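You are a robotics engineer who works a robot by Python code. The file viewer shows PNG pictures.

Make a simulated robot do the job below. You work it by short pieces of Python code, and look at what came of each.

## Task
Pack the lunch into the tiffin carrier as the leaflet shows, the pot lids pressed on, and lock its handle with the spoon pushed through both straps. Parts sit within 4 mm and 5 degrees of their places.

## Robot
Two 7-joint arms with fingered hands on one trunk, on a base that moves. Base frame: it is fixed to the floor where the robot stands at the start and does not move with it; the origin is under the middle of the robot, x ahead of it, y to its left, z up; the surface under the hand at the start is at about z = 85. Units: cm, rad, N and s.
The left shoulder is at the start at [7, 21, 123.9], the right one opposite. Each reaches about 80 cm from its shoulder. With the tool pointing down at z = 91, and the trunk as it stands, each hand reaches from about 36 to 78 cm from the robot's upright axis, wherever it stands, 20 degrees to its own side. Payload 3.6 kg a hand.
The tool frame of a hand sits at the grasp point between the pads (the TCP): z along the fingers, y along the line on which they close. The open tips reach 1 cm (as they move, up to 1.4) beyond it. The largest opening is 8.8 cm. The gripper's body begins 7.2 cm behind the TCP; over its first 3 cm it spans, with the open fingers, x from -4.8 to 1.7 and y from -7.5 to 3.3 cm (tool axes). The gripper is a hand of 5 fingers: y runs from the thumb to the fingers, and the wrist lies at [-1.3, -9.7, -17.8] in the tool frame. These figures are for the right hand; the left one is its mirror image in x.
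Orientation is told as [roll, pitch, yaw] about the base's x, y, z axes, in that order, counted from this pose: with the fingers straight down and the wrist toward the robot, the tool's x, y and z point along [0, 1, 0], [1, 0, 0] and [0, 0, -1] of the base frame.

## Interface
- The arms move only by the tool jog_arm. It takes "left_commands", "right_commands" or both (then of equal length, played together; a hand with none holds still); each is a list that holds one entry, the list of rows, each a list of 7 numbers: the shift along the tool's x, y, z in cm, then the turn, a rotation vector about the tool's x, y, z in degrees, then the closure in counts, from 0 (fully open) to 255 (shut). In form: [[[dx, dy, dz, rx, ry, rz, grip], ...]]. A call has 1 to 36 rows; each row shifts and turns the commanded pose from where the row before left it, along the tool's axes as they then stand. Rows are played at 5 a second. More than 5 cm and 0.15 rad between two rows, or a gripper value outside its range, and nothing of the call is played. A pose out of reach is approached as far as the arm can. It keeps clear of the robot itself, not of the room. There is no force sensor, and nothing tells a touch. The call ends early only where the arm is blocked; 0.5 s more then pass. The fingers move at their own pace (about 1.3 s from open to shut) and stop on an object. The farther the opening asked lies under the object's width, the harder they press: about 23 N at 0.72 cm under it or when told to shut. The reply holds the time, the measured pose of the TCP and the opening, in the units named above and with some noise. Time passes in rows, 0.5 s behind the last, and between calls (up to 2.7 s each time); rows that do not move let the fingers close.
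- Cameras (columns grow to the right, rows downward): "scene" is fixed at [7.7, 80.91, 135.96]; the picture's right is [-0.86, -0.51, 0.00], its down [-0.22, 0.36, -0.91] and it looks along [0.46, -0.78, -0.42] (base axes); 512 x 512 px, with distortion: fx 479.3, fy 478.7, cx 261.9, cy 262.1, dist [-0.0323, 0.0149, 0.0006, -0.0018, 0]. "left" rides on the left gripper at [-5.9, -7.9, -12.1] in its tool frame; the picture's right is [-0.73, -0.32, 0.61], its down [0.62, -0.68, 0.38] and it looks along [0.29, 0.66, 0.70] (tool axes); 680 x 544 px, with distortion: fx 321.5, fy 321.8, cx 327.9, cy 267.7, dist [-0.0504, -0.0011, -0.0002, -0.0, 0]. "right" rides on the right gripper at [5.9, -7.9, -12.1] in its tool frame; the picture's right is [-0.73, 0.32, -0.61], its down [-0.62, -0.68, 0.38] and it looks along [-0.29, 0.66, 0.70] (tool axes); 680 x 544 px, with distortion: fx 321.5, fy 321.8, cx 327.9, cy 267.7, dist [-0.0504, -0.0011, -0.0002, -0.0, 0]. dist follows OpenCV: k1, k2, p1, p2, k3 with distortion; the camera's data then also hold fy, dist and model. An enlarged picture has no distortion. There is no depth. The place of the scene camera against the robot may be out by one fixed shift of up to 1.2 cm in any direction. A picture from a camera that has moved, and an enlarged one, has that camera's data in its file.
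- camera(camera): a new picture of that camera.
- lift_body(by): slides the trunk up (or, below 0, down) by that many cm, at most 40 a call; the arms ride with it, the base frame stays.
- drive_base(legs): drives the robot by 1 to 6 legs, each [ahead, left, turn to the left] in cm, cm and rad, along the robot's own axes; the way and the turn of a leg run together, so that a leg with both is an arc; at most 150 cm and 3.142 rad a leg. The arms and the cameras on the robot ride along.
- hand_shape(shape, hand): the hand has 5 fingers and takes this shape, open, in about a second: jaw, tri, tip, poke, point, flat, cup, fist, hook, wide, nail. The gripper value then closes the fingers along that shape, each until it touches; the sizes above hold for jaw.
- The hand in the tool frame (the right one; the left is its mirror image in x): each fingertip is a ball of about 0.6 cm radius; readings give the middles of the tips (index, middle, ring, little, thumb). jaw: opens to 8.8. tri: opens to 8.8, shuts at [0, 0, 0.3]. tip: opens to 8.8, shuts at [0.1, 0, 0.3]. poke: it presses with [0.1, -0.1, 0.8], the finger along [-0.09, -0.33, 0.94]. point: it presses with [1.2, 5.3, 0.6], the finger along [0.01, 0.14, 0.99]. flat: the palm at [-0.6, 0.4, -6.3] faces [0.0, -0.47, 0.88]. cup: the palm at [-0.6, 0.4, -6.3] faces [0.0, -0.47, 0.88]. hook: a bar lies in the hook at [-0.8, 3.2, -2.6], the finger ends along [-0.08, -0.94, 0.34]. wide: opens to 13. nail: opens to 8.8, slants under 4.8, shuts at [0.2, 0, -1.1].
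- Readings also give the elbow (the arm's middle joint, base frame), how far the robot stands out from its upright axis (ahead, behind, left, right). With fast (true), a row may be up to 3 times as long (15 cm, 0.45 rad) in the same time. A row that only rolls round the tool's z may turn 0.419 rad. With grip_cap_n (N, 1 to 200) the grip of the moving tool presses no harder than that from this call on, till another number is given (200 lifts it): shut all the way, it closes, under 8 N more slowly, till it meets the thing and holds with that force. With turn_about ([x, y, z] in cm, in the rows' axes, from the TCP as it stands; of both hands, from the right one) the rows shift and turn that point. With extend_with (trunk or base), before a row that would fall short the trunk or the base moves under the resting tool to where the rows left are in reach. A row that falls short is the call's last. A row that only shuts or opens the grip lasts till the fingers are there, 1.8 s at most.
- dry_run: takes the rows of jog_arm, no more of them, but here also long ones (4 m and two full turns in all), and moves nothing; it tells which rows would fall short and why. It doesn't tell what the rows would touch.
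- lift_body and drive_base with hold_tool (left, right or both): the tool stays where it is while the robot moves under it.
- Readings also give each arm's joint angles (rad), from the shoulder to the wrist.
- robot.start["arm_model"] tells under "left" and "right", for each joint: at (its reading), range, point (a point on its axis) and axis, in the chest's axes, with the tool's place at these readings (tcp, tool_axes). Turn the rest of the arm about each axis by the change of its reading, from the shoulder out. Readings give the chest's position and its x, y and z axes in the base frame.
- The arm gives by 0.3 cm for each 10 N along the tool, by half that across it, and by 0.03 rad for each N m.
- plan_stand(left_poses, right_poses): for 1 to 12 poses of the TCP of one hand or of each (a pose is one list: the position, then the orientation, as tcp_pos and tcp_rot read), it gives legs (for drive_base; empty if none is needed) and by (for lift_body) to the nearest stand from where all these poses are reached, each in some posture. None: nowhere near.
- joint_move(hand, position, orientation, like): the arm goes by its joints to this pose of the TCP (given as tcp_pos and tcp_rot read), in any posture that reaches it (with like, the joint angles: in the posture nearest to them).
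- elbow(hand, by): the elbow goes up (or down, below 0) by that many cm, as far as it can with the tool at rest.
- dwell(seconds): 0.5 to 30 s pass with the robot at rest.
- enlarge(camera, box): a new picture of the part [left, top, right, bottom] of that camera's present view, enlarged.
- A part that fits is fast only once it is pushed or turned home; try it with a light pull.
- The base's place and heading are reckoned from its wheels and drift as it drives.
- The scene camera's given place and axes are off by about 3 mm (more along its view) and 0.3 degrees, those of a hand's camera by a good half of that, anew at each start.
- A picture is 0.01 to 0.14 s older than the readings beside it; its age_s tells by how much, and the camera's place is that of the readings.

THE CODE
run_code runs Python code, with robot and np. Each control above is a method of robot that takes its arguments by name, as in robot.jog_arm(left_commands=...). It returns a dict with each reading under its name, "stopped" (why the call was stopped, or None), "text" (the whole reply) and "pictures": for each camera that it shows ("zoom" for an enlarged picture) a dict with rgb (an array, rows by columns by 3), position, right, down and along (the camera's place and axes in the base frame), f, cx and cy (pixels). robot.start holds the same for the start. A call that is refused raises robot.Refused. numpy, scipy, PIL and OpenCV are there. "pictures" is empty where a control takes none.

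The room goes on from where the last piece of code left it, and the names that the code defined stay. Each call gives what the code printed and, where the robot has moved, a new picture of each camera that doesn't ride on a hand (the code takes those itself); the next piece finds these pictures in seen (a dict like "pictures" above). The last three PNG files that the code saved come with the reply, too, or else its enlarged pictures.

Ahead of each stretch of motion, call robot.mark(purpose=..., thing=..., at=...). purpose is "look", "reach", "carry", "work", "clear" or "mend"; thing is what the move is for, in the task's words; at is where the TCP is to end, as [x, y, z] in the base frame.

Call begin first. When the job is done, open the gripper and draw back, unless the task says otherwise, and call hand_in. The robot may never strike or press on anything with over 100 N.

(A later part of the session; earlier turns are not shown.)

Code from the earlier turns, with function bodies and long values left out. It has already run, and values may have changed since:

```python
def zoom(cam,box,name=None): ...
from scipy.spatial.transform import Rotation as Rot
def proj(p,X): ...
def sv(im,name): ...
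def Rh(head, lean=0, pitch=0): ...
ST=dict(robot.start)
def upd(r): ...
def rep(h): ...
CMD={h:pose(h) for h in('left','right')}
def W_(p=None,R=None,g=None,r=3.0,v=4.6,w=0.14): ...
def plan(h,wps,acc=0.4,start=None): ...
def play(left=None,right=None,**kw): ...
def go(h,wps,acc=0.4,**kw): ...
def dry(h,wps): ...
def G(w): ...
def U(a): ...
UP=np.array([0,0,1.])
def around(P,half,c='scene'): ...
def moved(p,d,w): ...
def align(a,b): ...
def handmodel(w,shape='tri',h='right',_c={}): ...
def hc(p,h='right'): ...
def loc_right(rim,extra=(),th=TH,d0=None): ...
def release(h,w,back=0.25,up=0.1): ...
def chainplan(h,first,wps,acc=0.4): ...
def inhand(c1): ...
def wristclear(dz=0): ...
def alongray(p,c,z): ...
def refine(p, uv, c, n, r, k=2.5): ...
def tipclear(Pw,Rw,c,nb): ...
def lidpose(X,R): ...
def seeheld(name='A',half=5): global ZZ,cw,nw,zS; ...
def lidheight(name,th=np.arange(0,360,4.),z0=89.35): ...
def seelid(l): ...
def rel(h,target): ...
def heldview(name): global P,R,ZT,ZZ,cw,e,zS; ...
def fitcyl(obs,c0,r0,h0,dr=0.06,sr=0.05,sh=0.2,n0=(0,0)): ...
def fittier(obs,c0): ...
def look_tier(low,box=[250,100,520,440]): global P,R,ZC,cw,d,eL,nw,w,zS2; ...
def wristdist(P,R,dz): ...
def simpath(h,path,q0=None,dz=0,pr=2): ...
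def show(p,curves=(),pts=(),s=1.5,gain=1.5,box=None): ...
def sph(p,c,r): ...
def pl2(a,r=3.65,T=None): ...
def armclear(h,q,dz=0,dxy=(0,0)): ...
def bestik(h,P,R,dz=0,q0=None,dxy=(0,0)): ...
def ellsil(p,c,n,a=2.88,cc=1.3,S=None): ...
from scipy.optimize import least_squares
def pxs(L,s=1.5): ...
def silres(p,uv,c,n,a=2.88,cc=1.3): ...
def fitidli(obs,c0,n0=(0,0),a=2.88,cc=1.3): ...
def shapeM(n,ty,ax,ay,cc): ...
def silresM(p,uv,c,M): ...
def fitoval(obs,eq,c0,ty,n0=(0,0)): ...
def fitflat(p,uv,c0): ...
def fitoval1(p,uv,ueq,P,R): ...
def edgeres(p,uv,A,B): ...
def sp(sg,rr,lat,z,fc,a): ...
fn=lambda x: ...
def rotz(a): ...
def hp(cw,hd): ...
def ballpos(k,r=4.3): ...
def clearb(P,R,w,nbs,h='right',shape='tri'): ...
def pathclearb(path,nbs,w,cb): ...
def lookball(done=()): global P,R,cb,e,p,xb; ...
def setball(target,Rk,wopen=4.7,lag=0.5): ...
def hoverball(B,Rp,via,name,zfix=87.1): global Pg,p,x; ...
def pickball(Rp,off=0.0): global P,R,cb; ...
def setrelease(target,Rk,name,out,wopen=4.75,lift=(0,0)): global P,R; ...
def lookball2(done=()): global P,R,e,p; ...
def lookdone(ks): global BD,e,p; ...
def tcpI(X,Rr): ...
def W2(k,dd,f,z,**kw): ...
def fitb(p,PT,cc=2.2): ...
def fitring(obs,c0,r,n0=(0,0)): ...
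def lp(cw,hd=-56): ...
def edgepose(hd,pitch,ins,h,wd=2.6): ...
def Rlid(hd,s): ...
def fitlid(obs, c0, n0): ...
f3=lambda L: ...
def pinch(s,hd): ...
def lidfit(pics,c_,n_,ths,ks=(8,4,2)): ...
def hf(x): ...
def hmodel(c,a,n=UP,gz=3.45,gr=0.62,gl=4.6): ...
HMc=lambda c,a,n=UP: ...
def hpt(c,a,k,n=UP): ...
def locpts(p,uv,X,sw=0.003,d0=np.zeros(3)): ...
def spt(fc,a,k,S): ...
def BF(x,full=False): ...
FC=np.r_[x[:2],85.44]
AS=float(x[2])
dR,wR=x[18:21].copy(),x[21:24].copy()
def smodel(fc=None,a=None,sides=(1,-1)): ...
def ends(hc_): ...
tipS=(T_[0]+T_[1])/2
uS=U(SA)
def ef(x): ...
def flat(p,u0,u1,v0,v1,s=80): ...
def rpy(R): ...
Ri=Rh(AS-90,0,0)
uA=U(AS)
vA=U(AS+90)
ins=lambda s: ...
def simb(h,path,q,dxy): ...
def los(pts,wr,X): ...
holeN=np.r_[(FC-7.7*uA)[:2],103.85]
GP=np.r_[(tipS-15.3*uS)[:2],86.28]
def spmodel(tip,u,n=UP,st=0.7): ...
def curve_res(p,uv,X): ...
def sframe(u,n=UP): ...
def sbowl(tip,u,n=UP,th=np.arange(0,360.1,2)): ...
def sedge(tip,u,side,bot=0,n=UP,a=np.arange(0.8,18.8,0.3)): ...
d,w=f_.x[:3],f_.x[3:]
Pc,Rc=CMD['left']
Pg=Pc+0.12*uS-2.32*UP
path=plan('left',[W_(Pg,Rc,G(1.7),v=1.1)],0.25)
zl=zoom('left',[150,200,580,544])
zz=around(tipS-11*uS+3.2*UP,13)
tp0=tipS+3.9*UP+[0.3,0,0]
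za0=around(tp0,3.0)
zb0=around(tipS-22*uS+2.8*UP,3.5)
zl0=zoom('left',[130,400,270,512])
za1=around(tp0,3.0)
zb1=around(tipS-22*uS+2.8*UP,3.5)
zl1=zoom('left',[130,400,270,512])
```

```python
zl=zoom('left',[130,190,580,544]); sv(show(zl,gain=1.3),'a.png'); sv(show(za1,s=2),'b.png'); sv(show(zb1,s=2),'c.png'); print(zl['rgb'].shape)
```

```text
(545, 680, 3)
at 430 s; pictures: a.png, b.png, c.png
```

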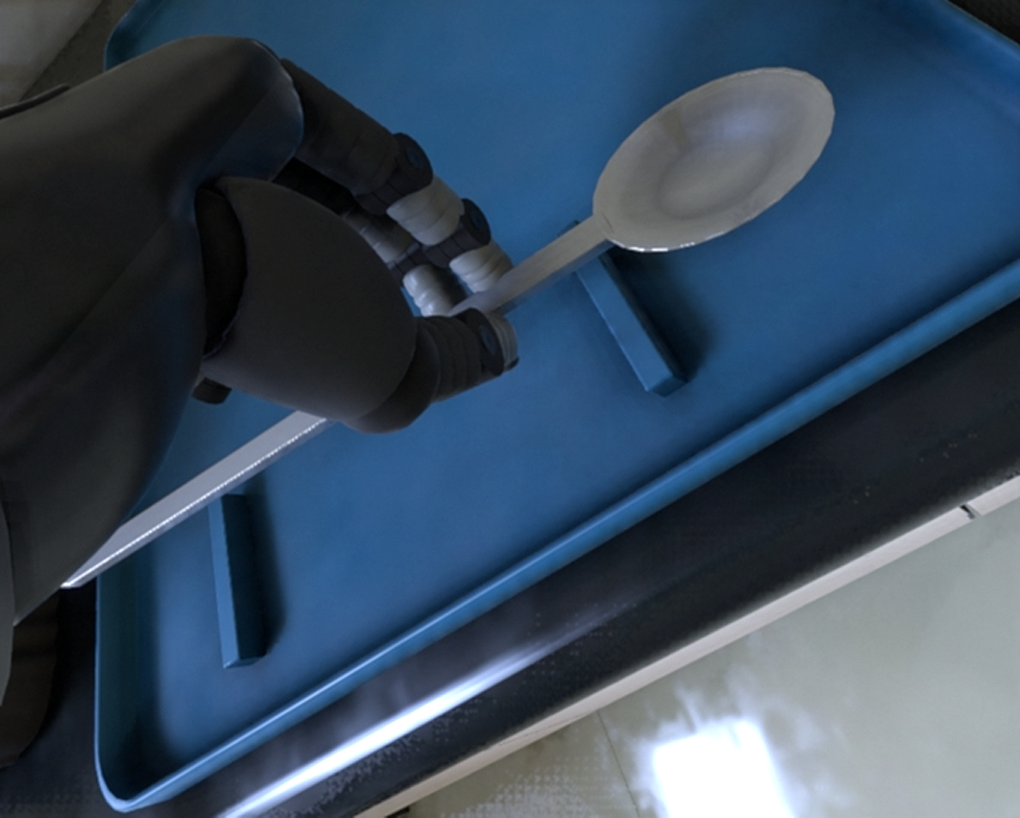

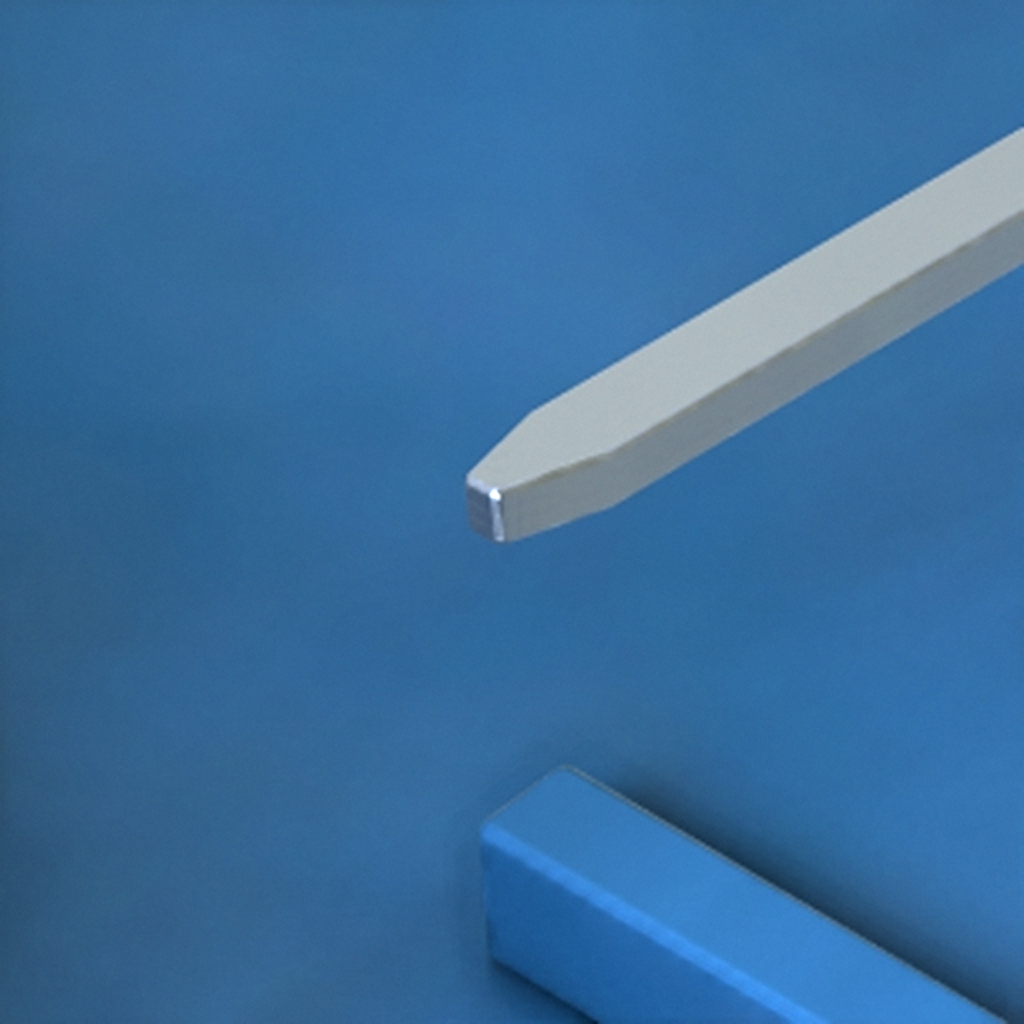

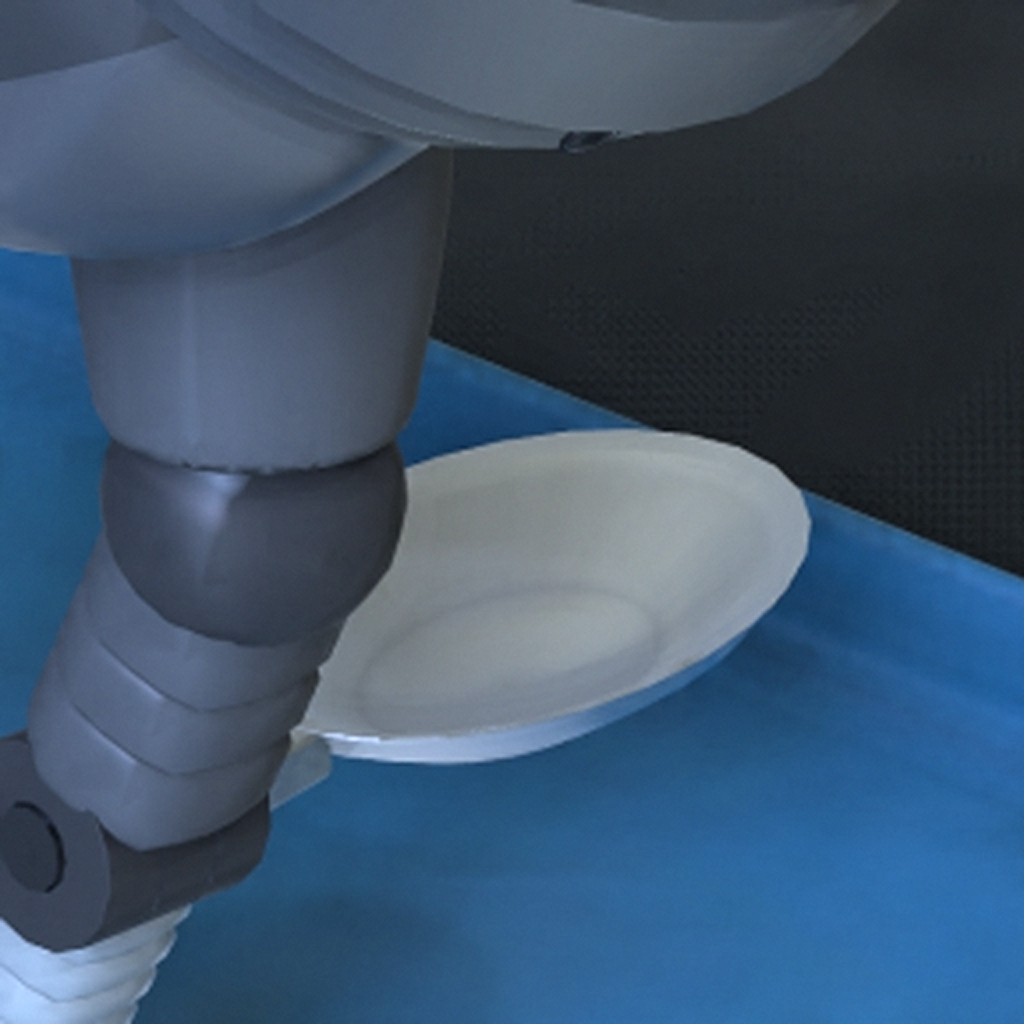

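```python
def spose(x):  # tip(3), heading, rise, roll (deg) -> tip,u,n
    M=Rot.from_euler('ZYX',[x[3],-x[4],x[5]],degrees=True).as_matrix(); return x[:3],M[:,0],M[:,2]
def sres(x,obs):
    tip,u,n=spose(x); v=np.cross(n,u); o=[]
    for p,kind,uv,*a in obs:
        sc=max(1,p['f']/1500)
        if kind=='pt': o+=list((proj(p,np.array([tip+u*k[0]+v*k[1]+n*k[2] for k in a[0]]))-uv).ravel()/sc)
        elif kind=='bowl': o+=list(curve_res(p,uv,sbowl(tip,u,n))/sc)
        else: o+=list(curve_res(p,uv,sedge(tip,u,a[0],a[1],n,a=np.arange(0,19.5,0.5)))/sc)
    return np.array(o)
def sfit(obs,x0):
    f_=least_squares(sres,x0,args=(obs,),loss='soft_l1'); print('spoon',f_.x,'rms %.2f'%np.sqrt(np.mean(f_.fun**2))); return f_.x
zlm=moved(zl,d,w)
obs=[(za1,'pt',pxs([(467,477),(499,490),(531,412),(610,453),(612,505),(502,544)],2),[(0,-.13,0),(0,.13,0),(-.72,-.35,0),(-.72,.35,0),(-.72,.35,-.37),(0,.13,-.37)]),
(za1,'e',pxs([(1023,128)],2),-1,0),(za1,'e',pxs([(1023,210)],2),1,0),
(zb1,'bowl',pxs([(410,457),(520,435),(630,429),(730,445),(795,485),(811,530),(780,598),(700,660),(560,717),(440,737),(340,736)],2)),
(zlm,'bowl',pxs([(594,200),(612,157),(660,108),(720,77),(780,67),(822,83),(834,112),(820,155),(775,202),(715,237),(660,250),(620,245)])),
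(zlm,'pt',pxs([(594,215),(62,585)]),[(-18.87,-.35,0),(0,.13,0)]),(zlm,'e',pxs([(297,411),(200,473),(130,519)]),-1,0),(zlm,'e',pxs([(325,421),(200,500),(90,572)]),1,0)]
xs=sfit(obs,np.r_[tipS+3.8*UP,81,2,5])
tip,u_,n_=spose(xs); sv(show(zlm,spmodel(tip,u_,n_),gain=1.3),'a.png'); sv(show(zb1,spmodel(tip,u_,n_),s=2),'b.png')
```

```text
spoon [45.33 40.24 90.28 80.24  3.04  2.22] rms 0.60
at 430 s; pictures: a.png, b.png
```

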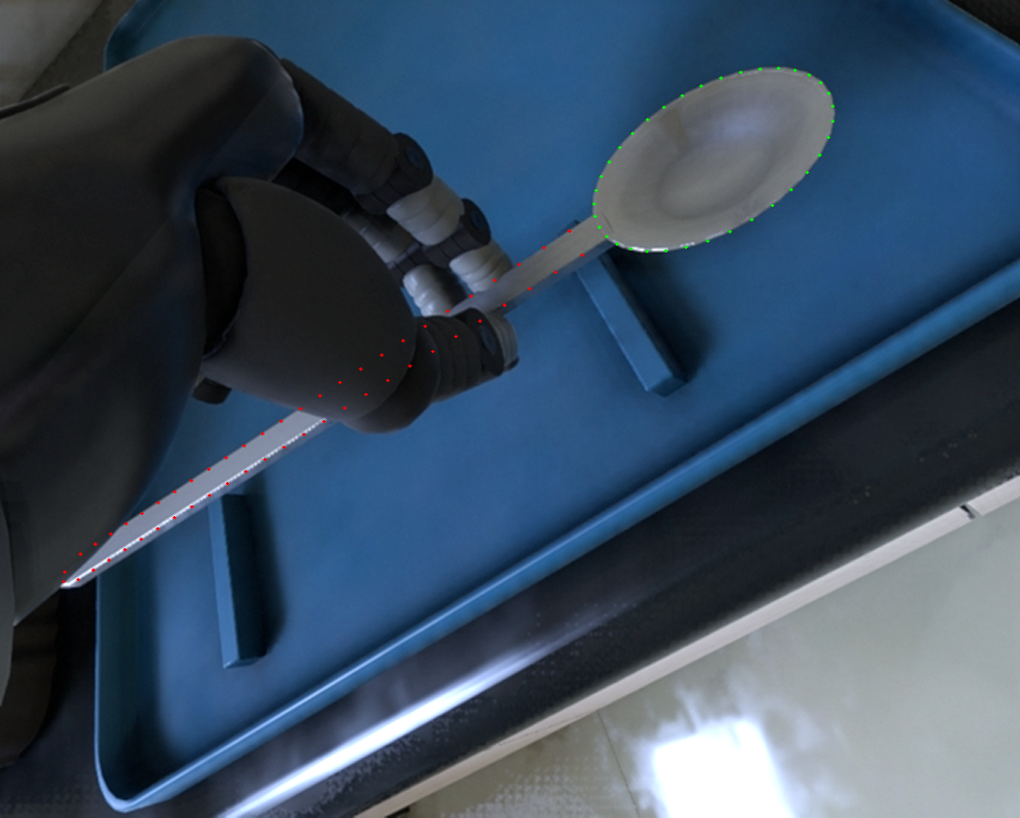

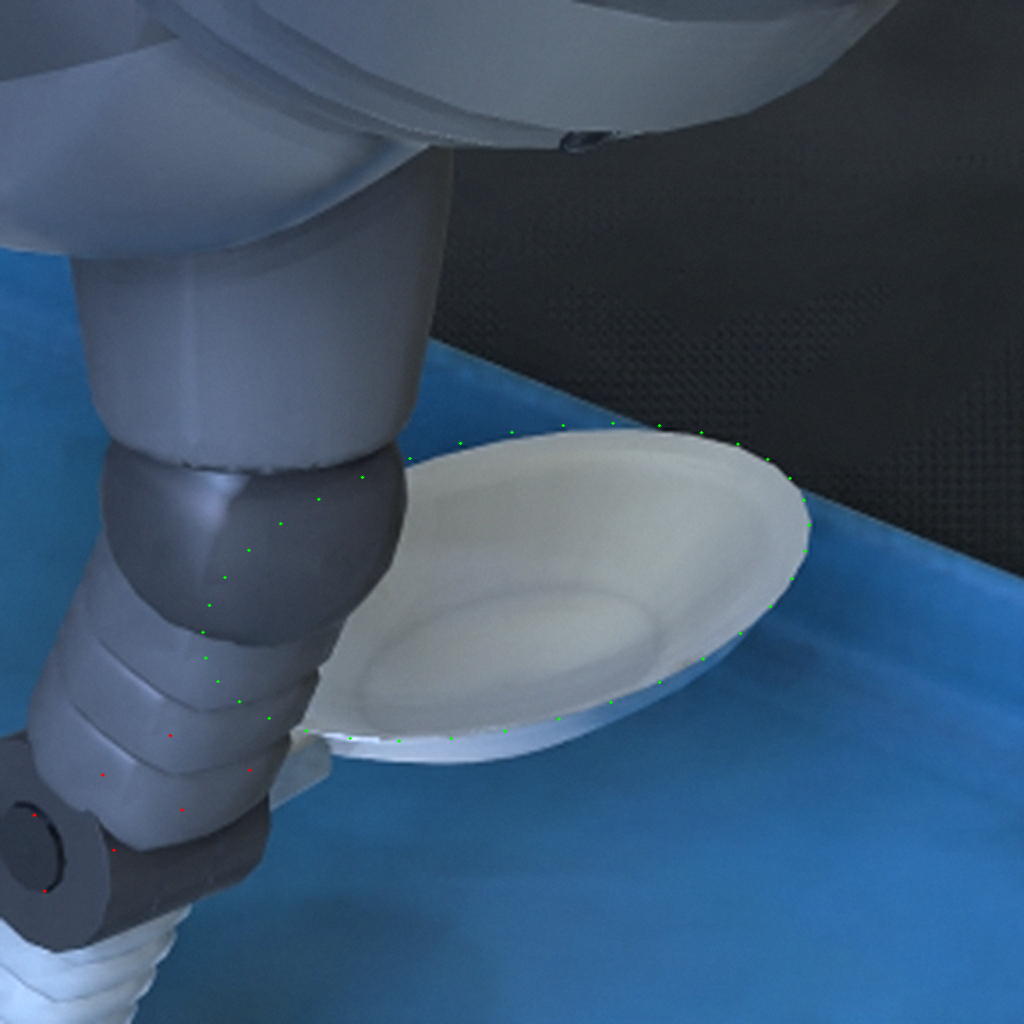

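```python
zz=around(tip-15.4*u_,3.6); z2=moved(zoom('left',[300,290,400,370]),d,w)
sv(show(zz,spmodel(tip,u_,n_)[:1]+[sedge(tip,u_,1,1,n_)],s=2),'a.png'); sv(show(z2,spmodel(tip,u_,n_)[:1],gain=2),'b.png')
```

```text
at 430 s; pictures: a.png, b.png
```

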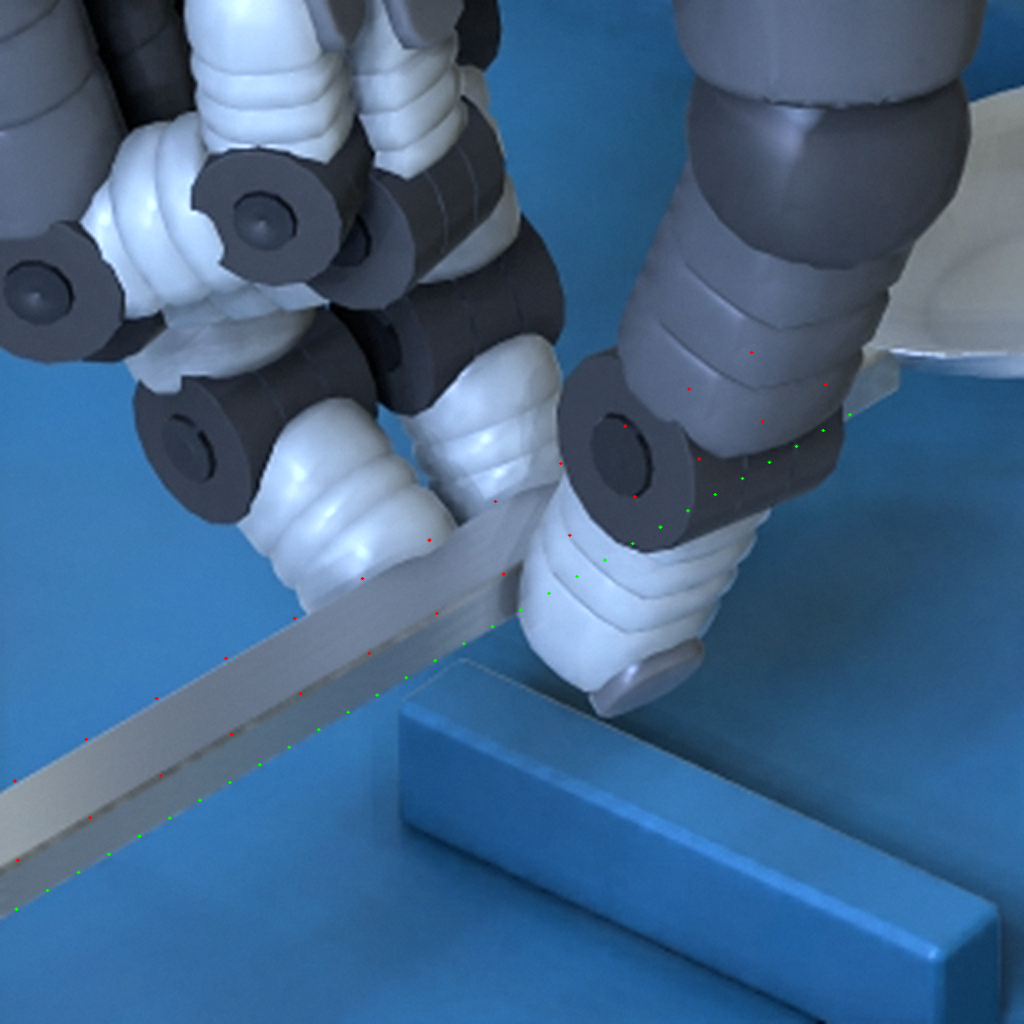

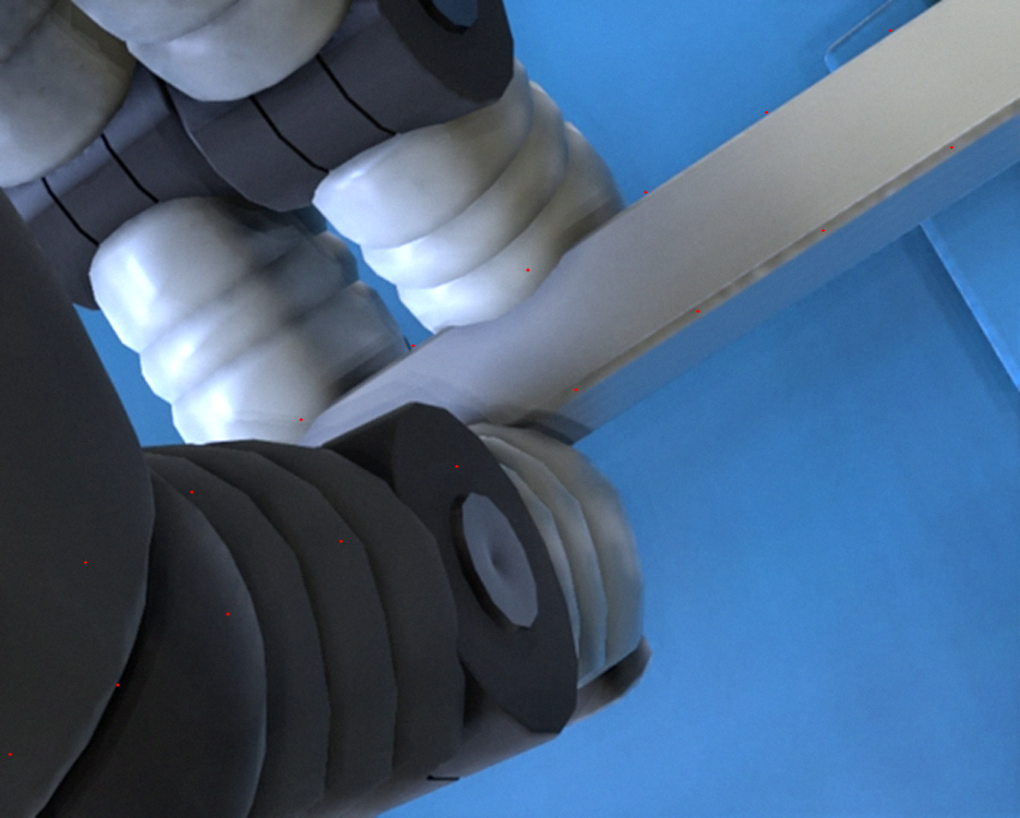

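```python
def inhand(xs):
    tip,u,n=spose(xs); Pc,Rc=CMD['left']; return Rc.T@(tip-Pc),Rc.T@u
def spose_to(tt,ut,s,v=0,z=104.03,yaw=0,rise=0,R0=None):
    ud=U(AS+yaw)*np.cos(np.radians(rise))+UP*np.sin(np.radians(rise)); R0=Ri if R0 is None else R0
    a0=R0@ut; Rz=Rot.from_euler('z',AS+yaw-np.degrees(np.arctan2(a0[1],a0[0])),degrees=True).as_matrix(); R1=Rz@R0
    R_=align(R1@ut,ud)@R1; return np.r_[(FC+uA*s+vA*v)[:2],z]-R_@tt,R_
tt,ut=inhand(xs); print(tt,ut)
def dcar(X):
    q=X-np.r_[FC[:2],0]; s=q@uA; v=q@vA; z=X[:,2]
    def box(s0,s1,v1,z0,z1): return np.linalg.norm(np.c_[np.maximum(0,np.maximum(s0-s,s-s1)),np.maximum(0,abs(v)-v1),np.maximum(0,np.maximum(z0-z,z-z1))],axis=1)
    cyl=np.linalg.norm(np.c_[np.maximum(0,np.hypot(s,v)-7.1),np.maximum(0,z-101.4)],axis=1)
    return np.min([cyl,box(-8.75,8.7,1.72,102.8,103.38),box(-7.72,-7.3,1.1,85,106),box(7.3,7.72,1.1,85,106),box(-4.9,4.9,1.5,103,108.1)],axis=0)
E=spose_to(tt,ut,-9.2,0,104.3); D_=spose_to(tt,ut,-10.2,3.5,105.0,yaw=3)
wp2=[W_([42.5,11,102],Rh(-22,0,0),r=7,v=3.6),W_([36,-6,106],Rh(-40,-1.5,0),r=5,v=3.4),W_(*D_,r=2,v=2.4),W_(*E,v=1.5)]
p2=plan('left',wp2,0.28); print(len(p2),E[0])
for P_,R_,g in p2:
    X=P_+R_@tt-np.linspace(0,24,25)[:,None]*(R_@ut)-0.2*UP; Hm=np.vstack(list(handmodel(0.3,'tri','left').values()))
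    print(P_,'tip',X[0],'spoon %.1f'%dcar(X).min(),'hand %.1f'%(dcar(P_+Hm[:,:3]@R_.T)-Hm[:,3]).min())
r_=dry('left',wp2+[W_(*spose_to(tt,ut,5.3))])
```

```text
[15.46  0.72 -0.15] [ 1.    0.05 -0.05]
18 [ 32.35 -15.39 104.97]
[42.75 24.29 90.71] tip [45.52 39.52 90.66] spoon 15.2 hand 19.3
[42.72 22.63 92.12] tip [45.96 37.76 92.07] spoon 14.1 hand 17.7
[42.67 20.06 94.3 ] tip [46.64 35.02 94.25] spoon 12.4 hand 15.2
[42.62 17.32 96.63] tip [47.36 32.06 96.58] spoon 10.9 hand 12.7
[42.5  14.53 98.9 ] tip [48.01 28.99 98.85] spoon 9.7 hand 10.1
[ 42.07  11.52 100.82] tip [ 48.39  25.66 100.79] spoon 9.2 hand 8.0
[ 41.35   8.51 102.26] tip [ 48.45  22.26 102.28] spoon 8.9 hand 6.8
[ 40.36   5.43 103.29] tip [ 48.23  18.75 103.37] spoon 8.4 hand 6.3
[ 39.18   2.33 104.04] tip [ 47.8   15.18 104.2 ] spoon 7.8 hand 6.2
[ 38.    -0.78 104.77] tip [ 47.34  11.56 105.  ] spoon 7.1 hand 6.3
[ 36.72  -3.85 105.42] tip [ 46.78   7.9  105.68] spoon 6.3 hand 6.5
[ 35.42  -6.3  105.74] tip [ 46.13   4.87 105.89] spoon 5.6 hand 7.5
[ 34.13  -8.32 105.85] tip [ 45.42   2.27 105.8 ] spoon 5.0 hand 8.6
[ 32.71 -10.25 105.82] tip [ 44.57  -0.31 105.48] spoon 4.6 hand 10.2
[ 31.24 -12.15 105.74] tip [ 43.65  -2.91 105.09] spoon 3.5 hand 11.9
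[ 30.71 -13.83 105.53] tip [ 43.57  -5.23 104.68] spoon 2.0 hand 13.0
[ 31.71 -14.87 105.17] tip [ 44.82  -6.66 104.3 ] spoon 1.2 hand 12.6
[ 32.35 -15.39 104.97] tip [ 45.58  -7.38 104.1 ] spoon 0.8 hand 12.3
22 x 1 every row is in reach
left fingertips at the last pose, as now bent (base frame): [[44.5, -8.9, 104.4], [45.5, -8.2, 104.3], [46.5, -6.3, 110.0], [47.3, -5.7, 110.4], [44.2, -7.3, 104.5]]
at 430 s; pictures: scene
```

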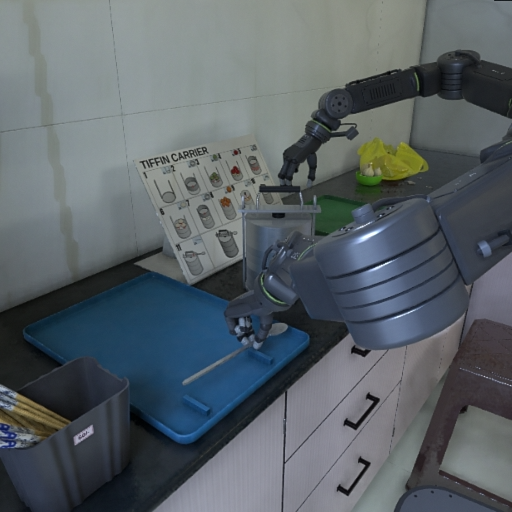

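```python
E=spose_to(tt,ut,-9.2,0,104.35); D_=spose_to(tt,ut,-9.9,3.5,105.0,yaw=3)
wp2=[W_([42.5,11,102],Rh(-22,1,0),r=7,v=3.6),W_([36,-6,105.8],Rh(-40,2,0),r=5,v=3.4),W_(*D_,r=2,v=2.4),W_(*E,v=1.5)]
go('left',wp2,acc=0.28); print(ST['left_fingertips']); rep('left')
def pred():
    Pc,Rc=CMD['left']; return Pc+Rc@tt,Rc@ut
tp_,up_=pred()
zs1=around(tp_-6*uA,16); sv(show(zs1,spmodel(tp_,up_)+[smodel()],s=2),'a.png')
zl=zoom('left',[100,190,580,544]); sv(show(zl,spmodel(tp_,up_)+[smodel(sides=(-1,))],gain=1.4),'b.png')
zr=hc(zoom('right',[40,0,240,160])); sv(show(moved(zr,dR,wR),spmodel(tp_,up_)+[smodel(sides=(-1,))],gain=1.2),'c.png')
```

```text
left 18 rows; meas [ 32.36 -15.45 104.93] err [ 0.01 -0.06 -0.09] rot err [-0.13  0.12  0.01] w 0.25 t 435.1
[[-0.72, 0.6, 0.27], [0.63, 0.6, 0.32], [2.13, -0.34, -5.46], [3.05, -0.5, -5.99], [-0.08, -0.8, 0.16]]
left pos [ 32.36 -15.45 104.93] rpy [ -3.21   0.11 -56.15] w 0.25 q [ 1.6   0.19 -1.64  2.15  1.   -1.13  1.14] elb [ 36.72  21.7  124.82] t 435.1
at 435 s; pictures: scene, a.png, b.png, c.png
```

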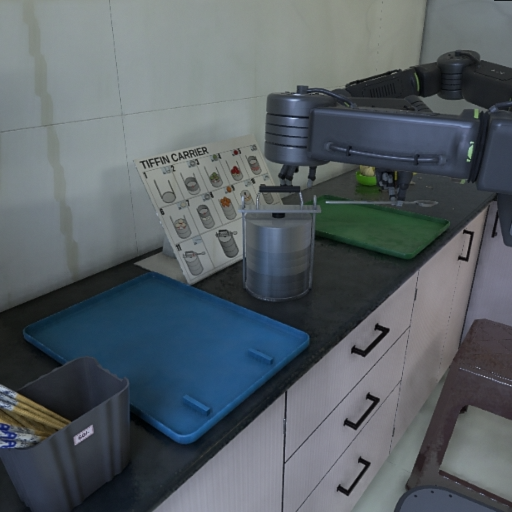

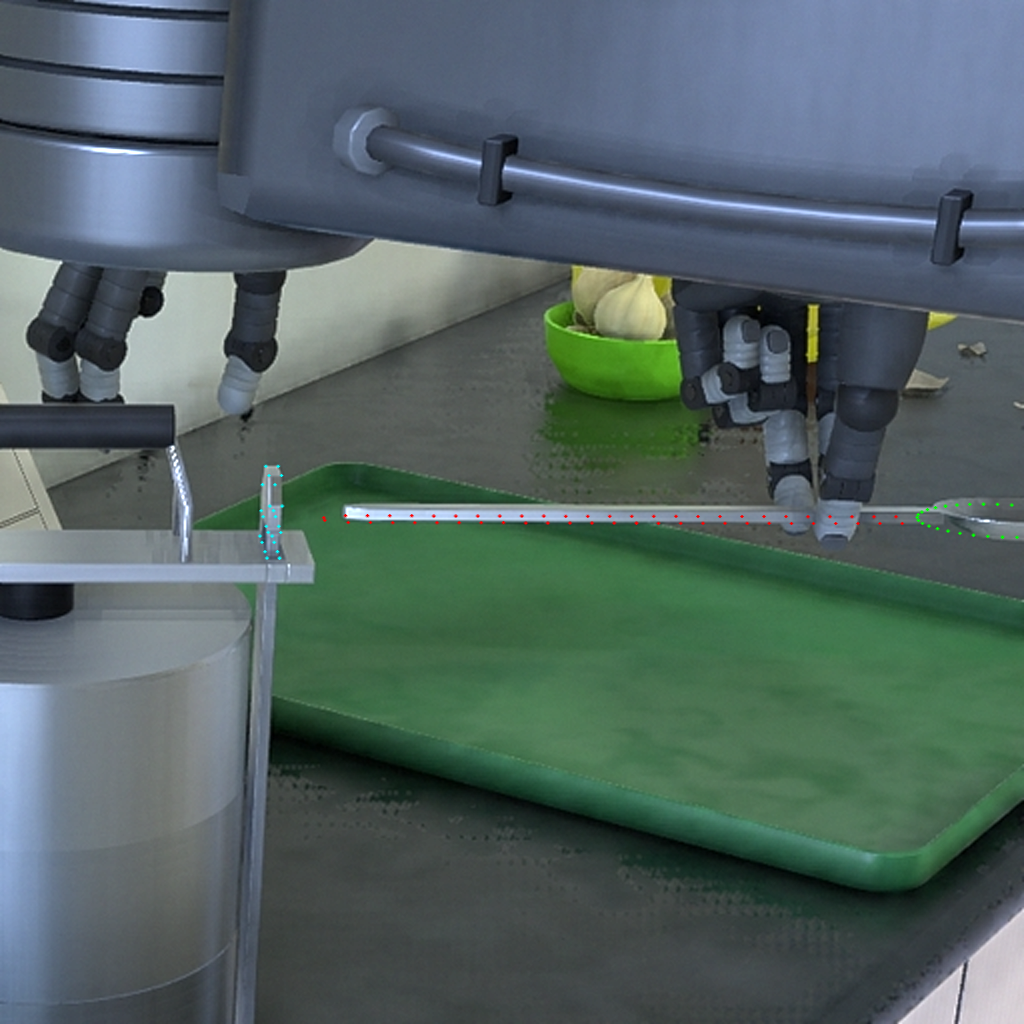

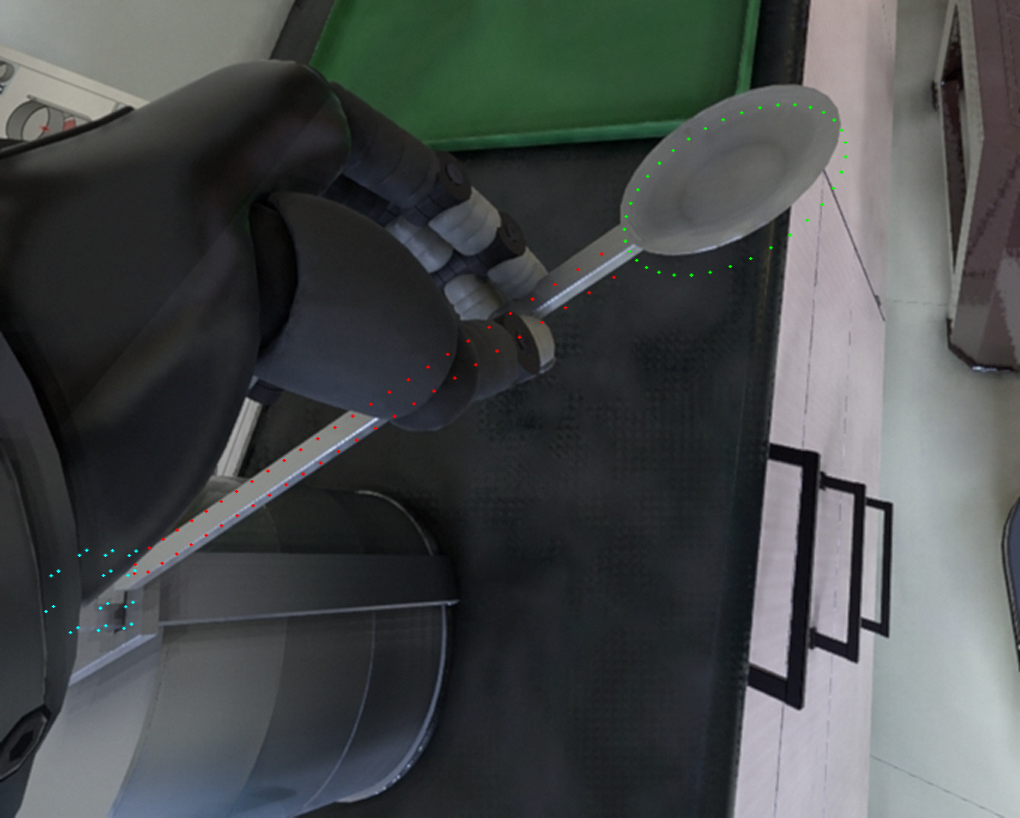

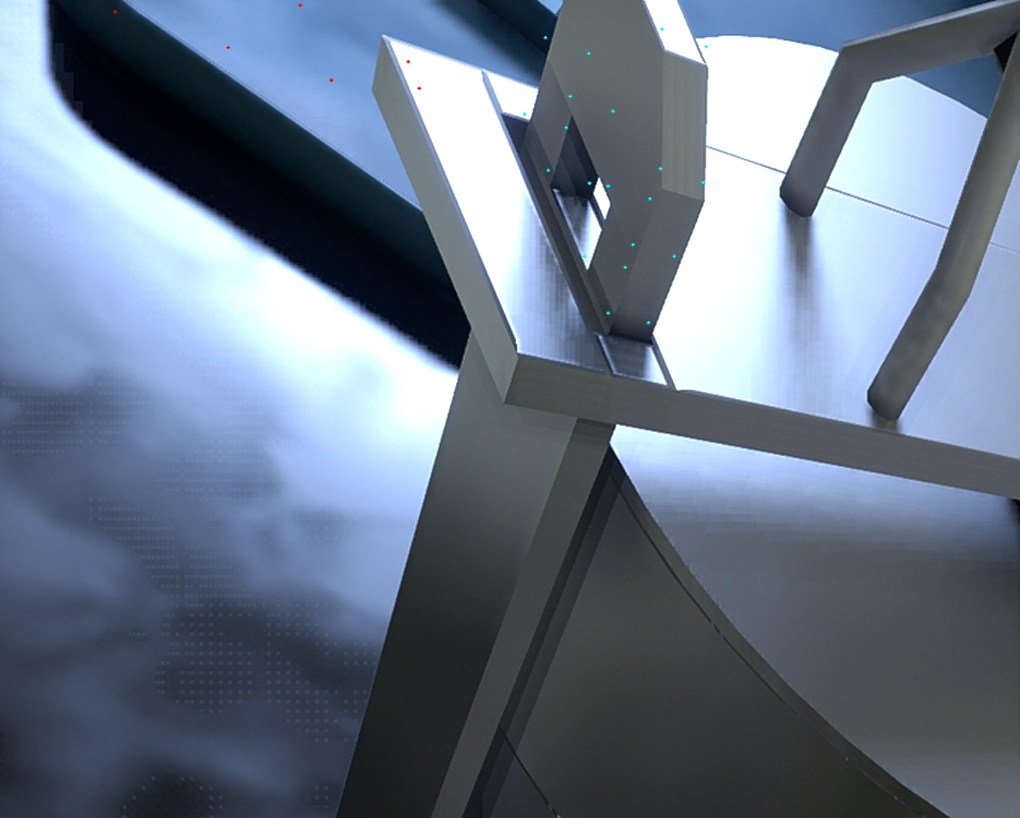

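```python
zl1=zoom('left',[110,410,240,514]); zl2=zoom('left',[130,380,340,544]); 
za=around(holeN-1.2*uA,4.2); zb=around(tp_-21.5*uA,4.5)
sv(show(zl1,gain=1.6),'a.png'); sv(show(za,s=2),'b.png'); sv(show(zb,s=2),'c.png')
```

```text
at 435 s; pictures: a.png, b.png, c.png
```

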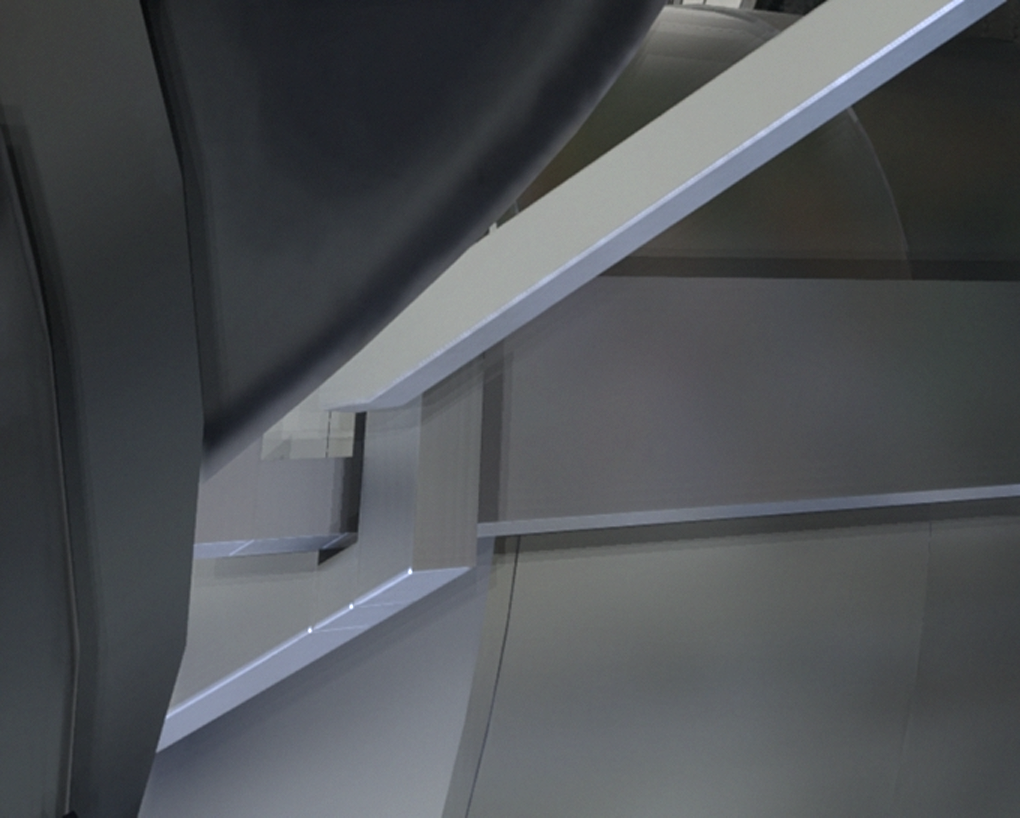

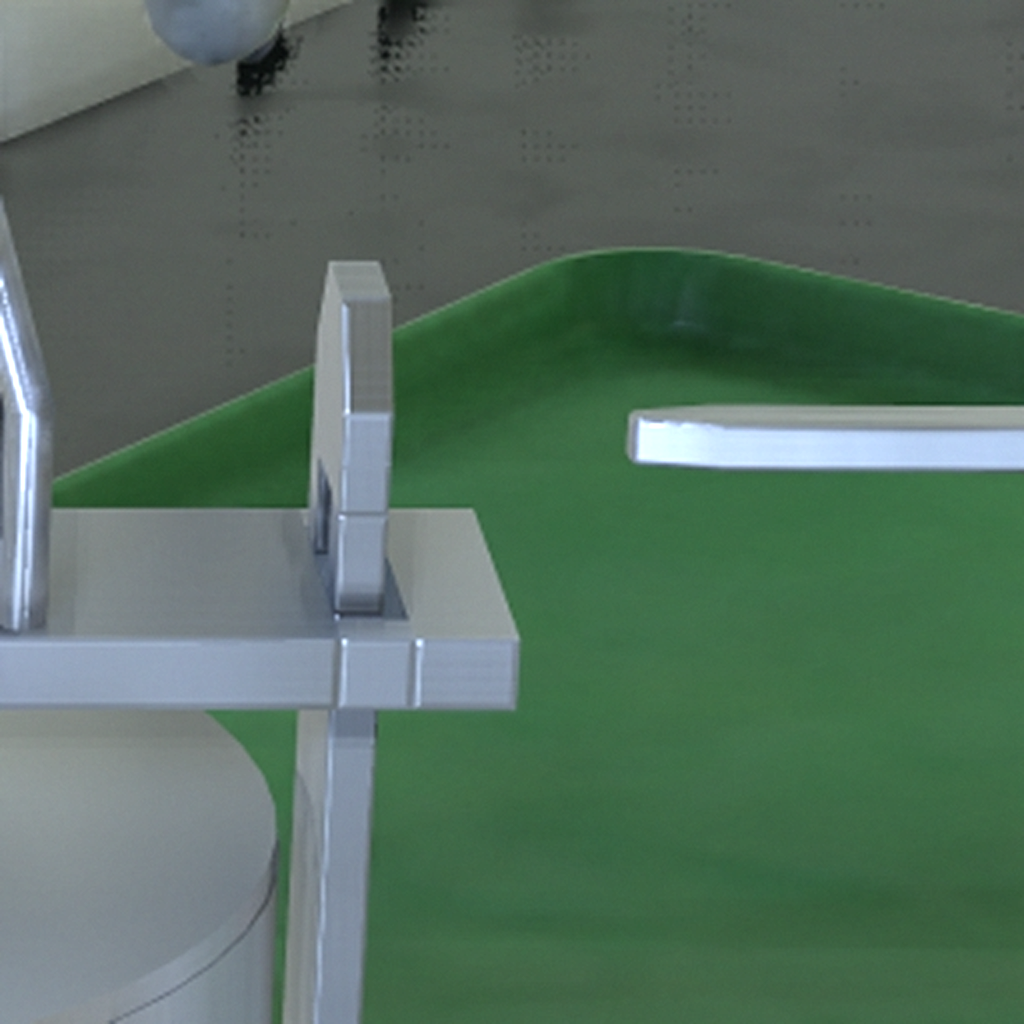

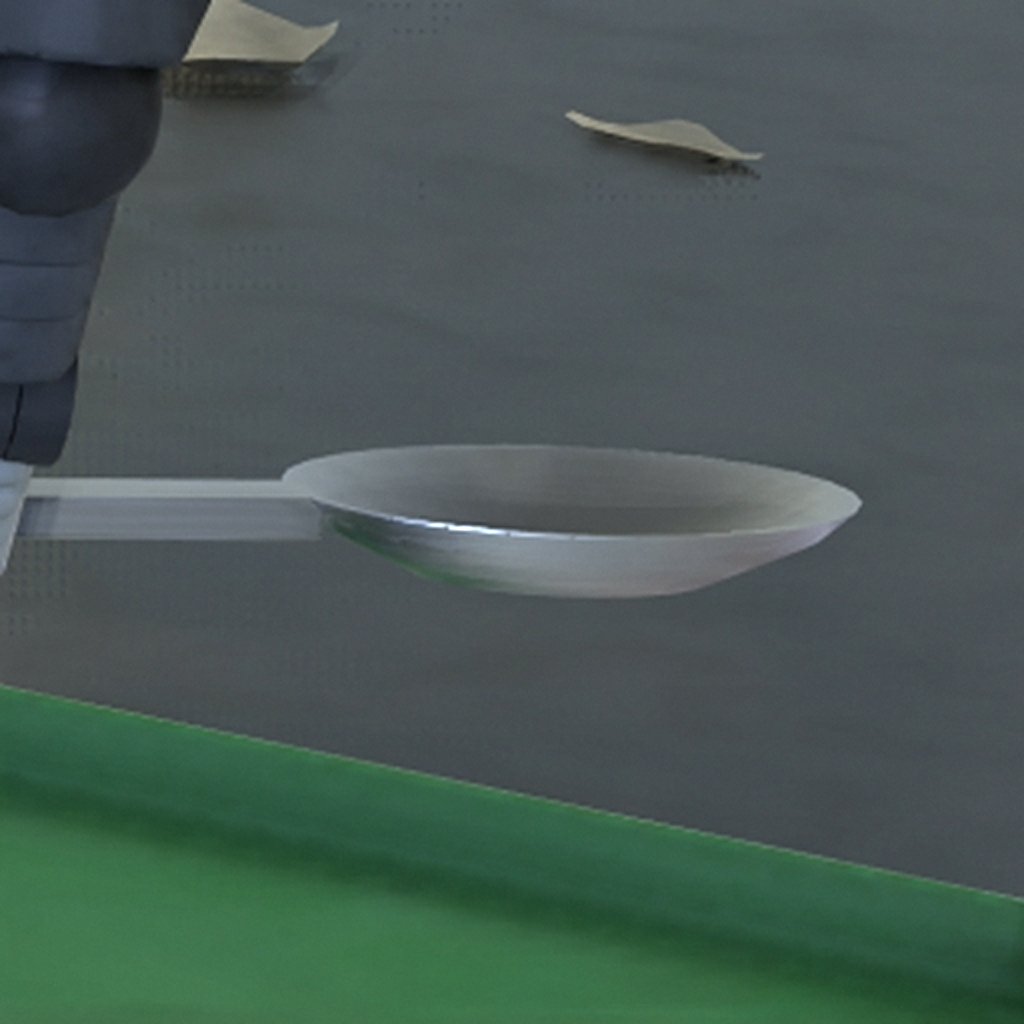

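```python
sv(show(zl2,gain=1.6),'a.png'); sv(show(zl,gain=1.4),'b.png')
```

```text
at 435 s; pictures: a.png, b.png
```

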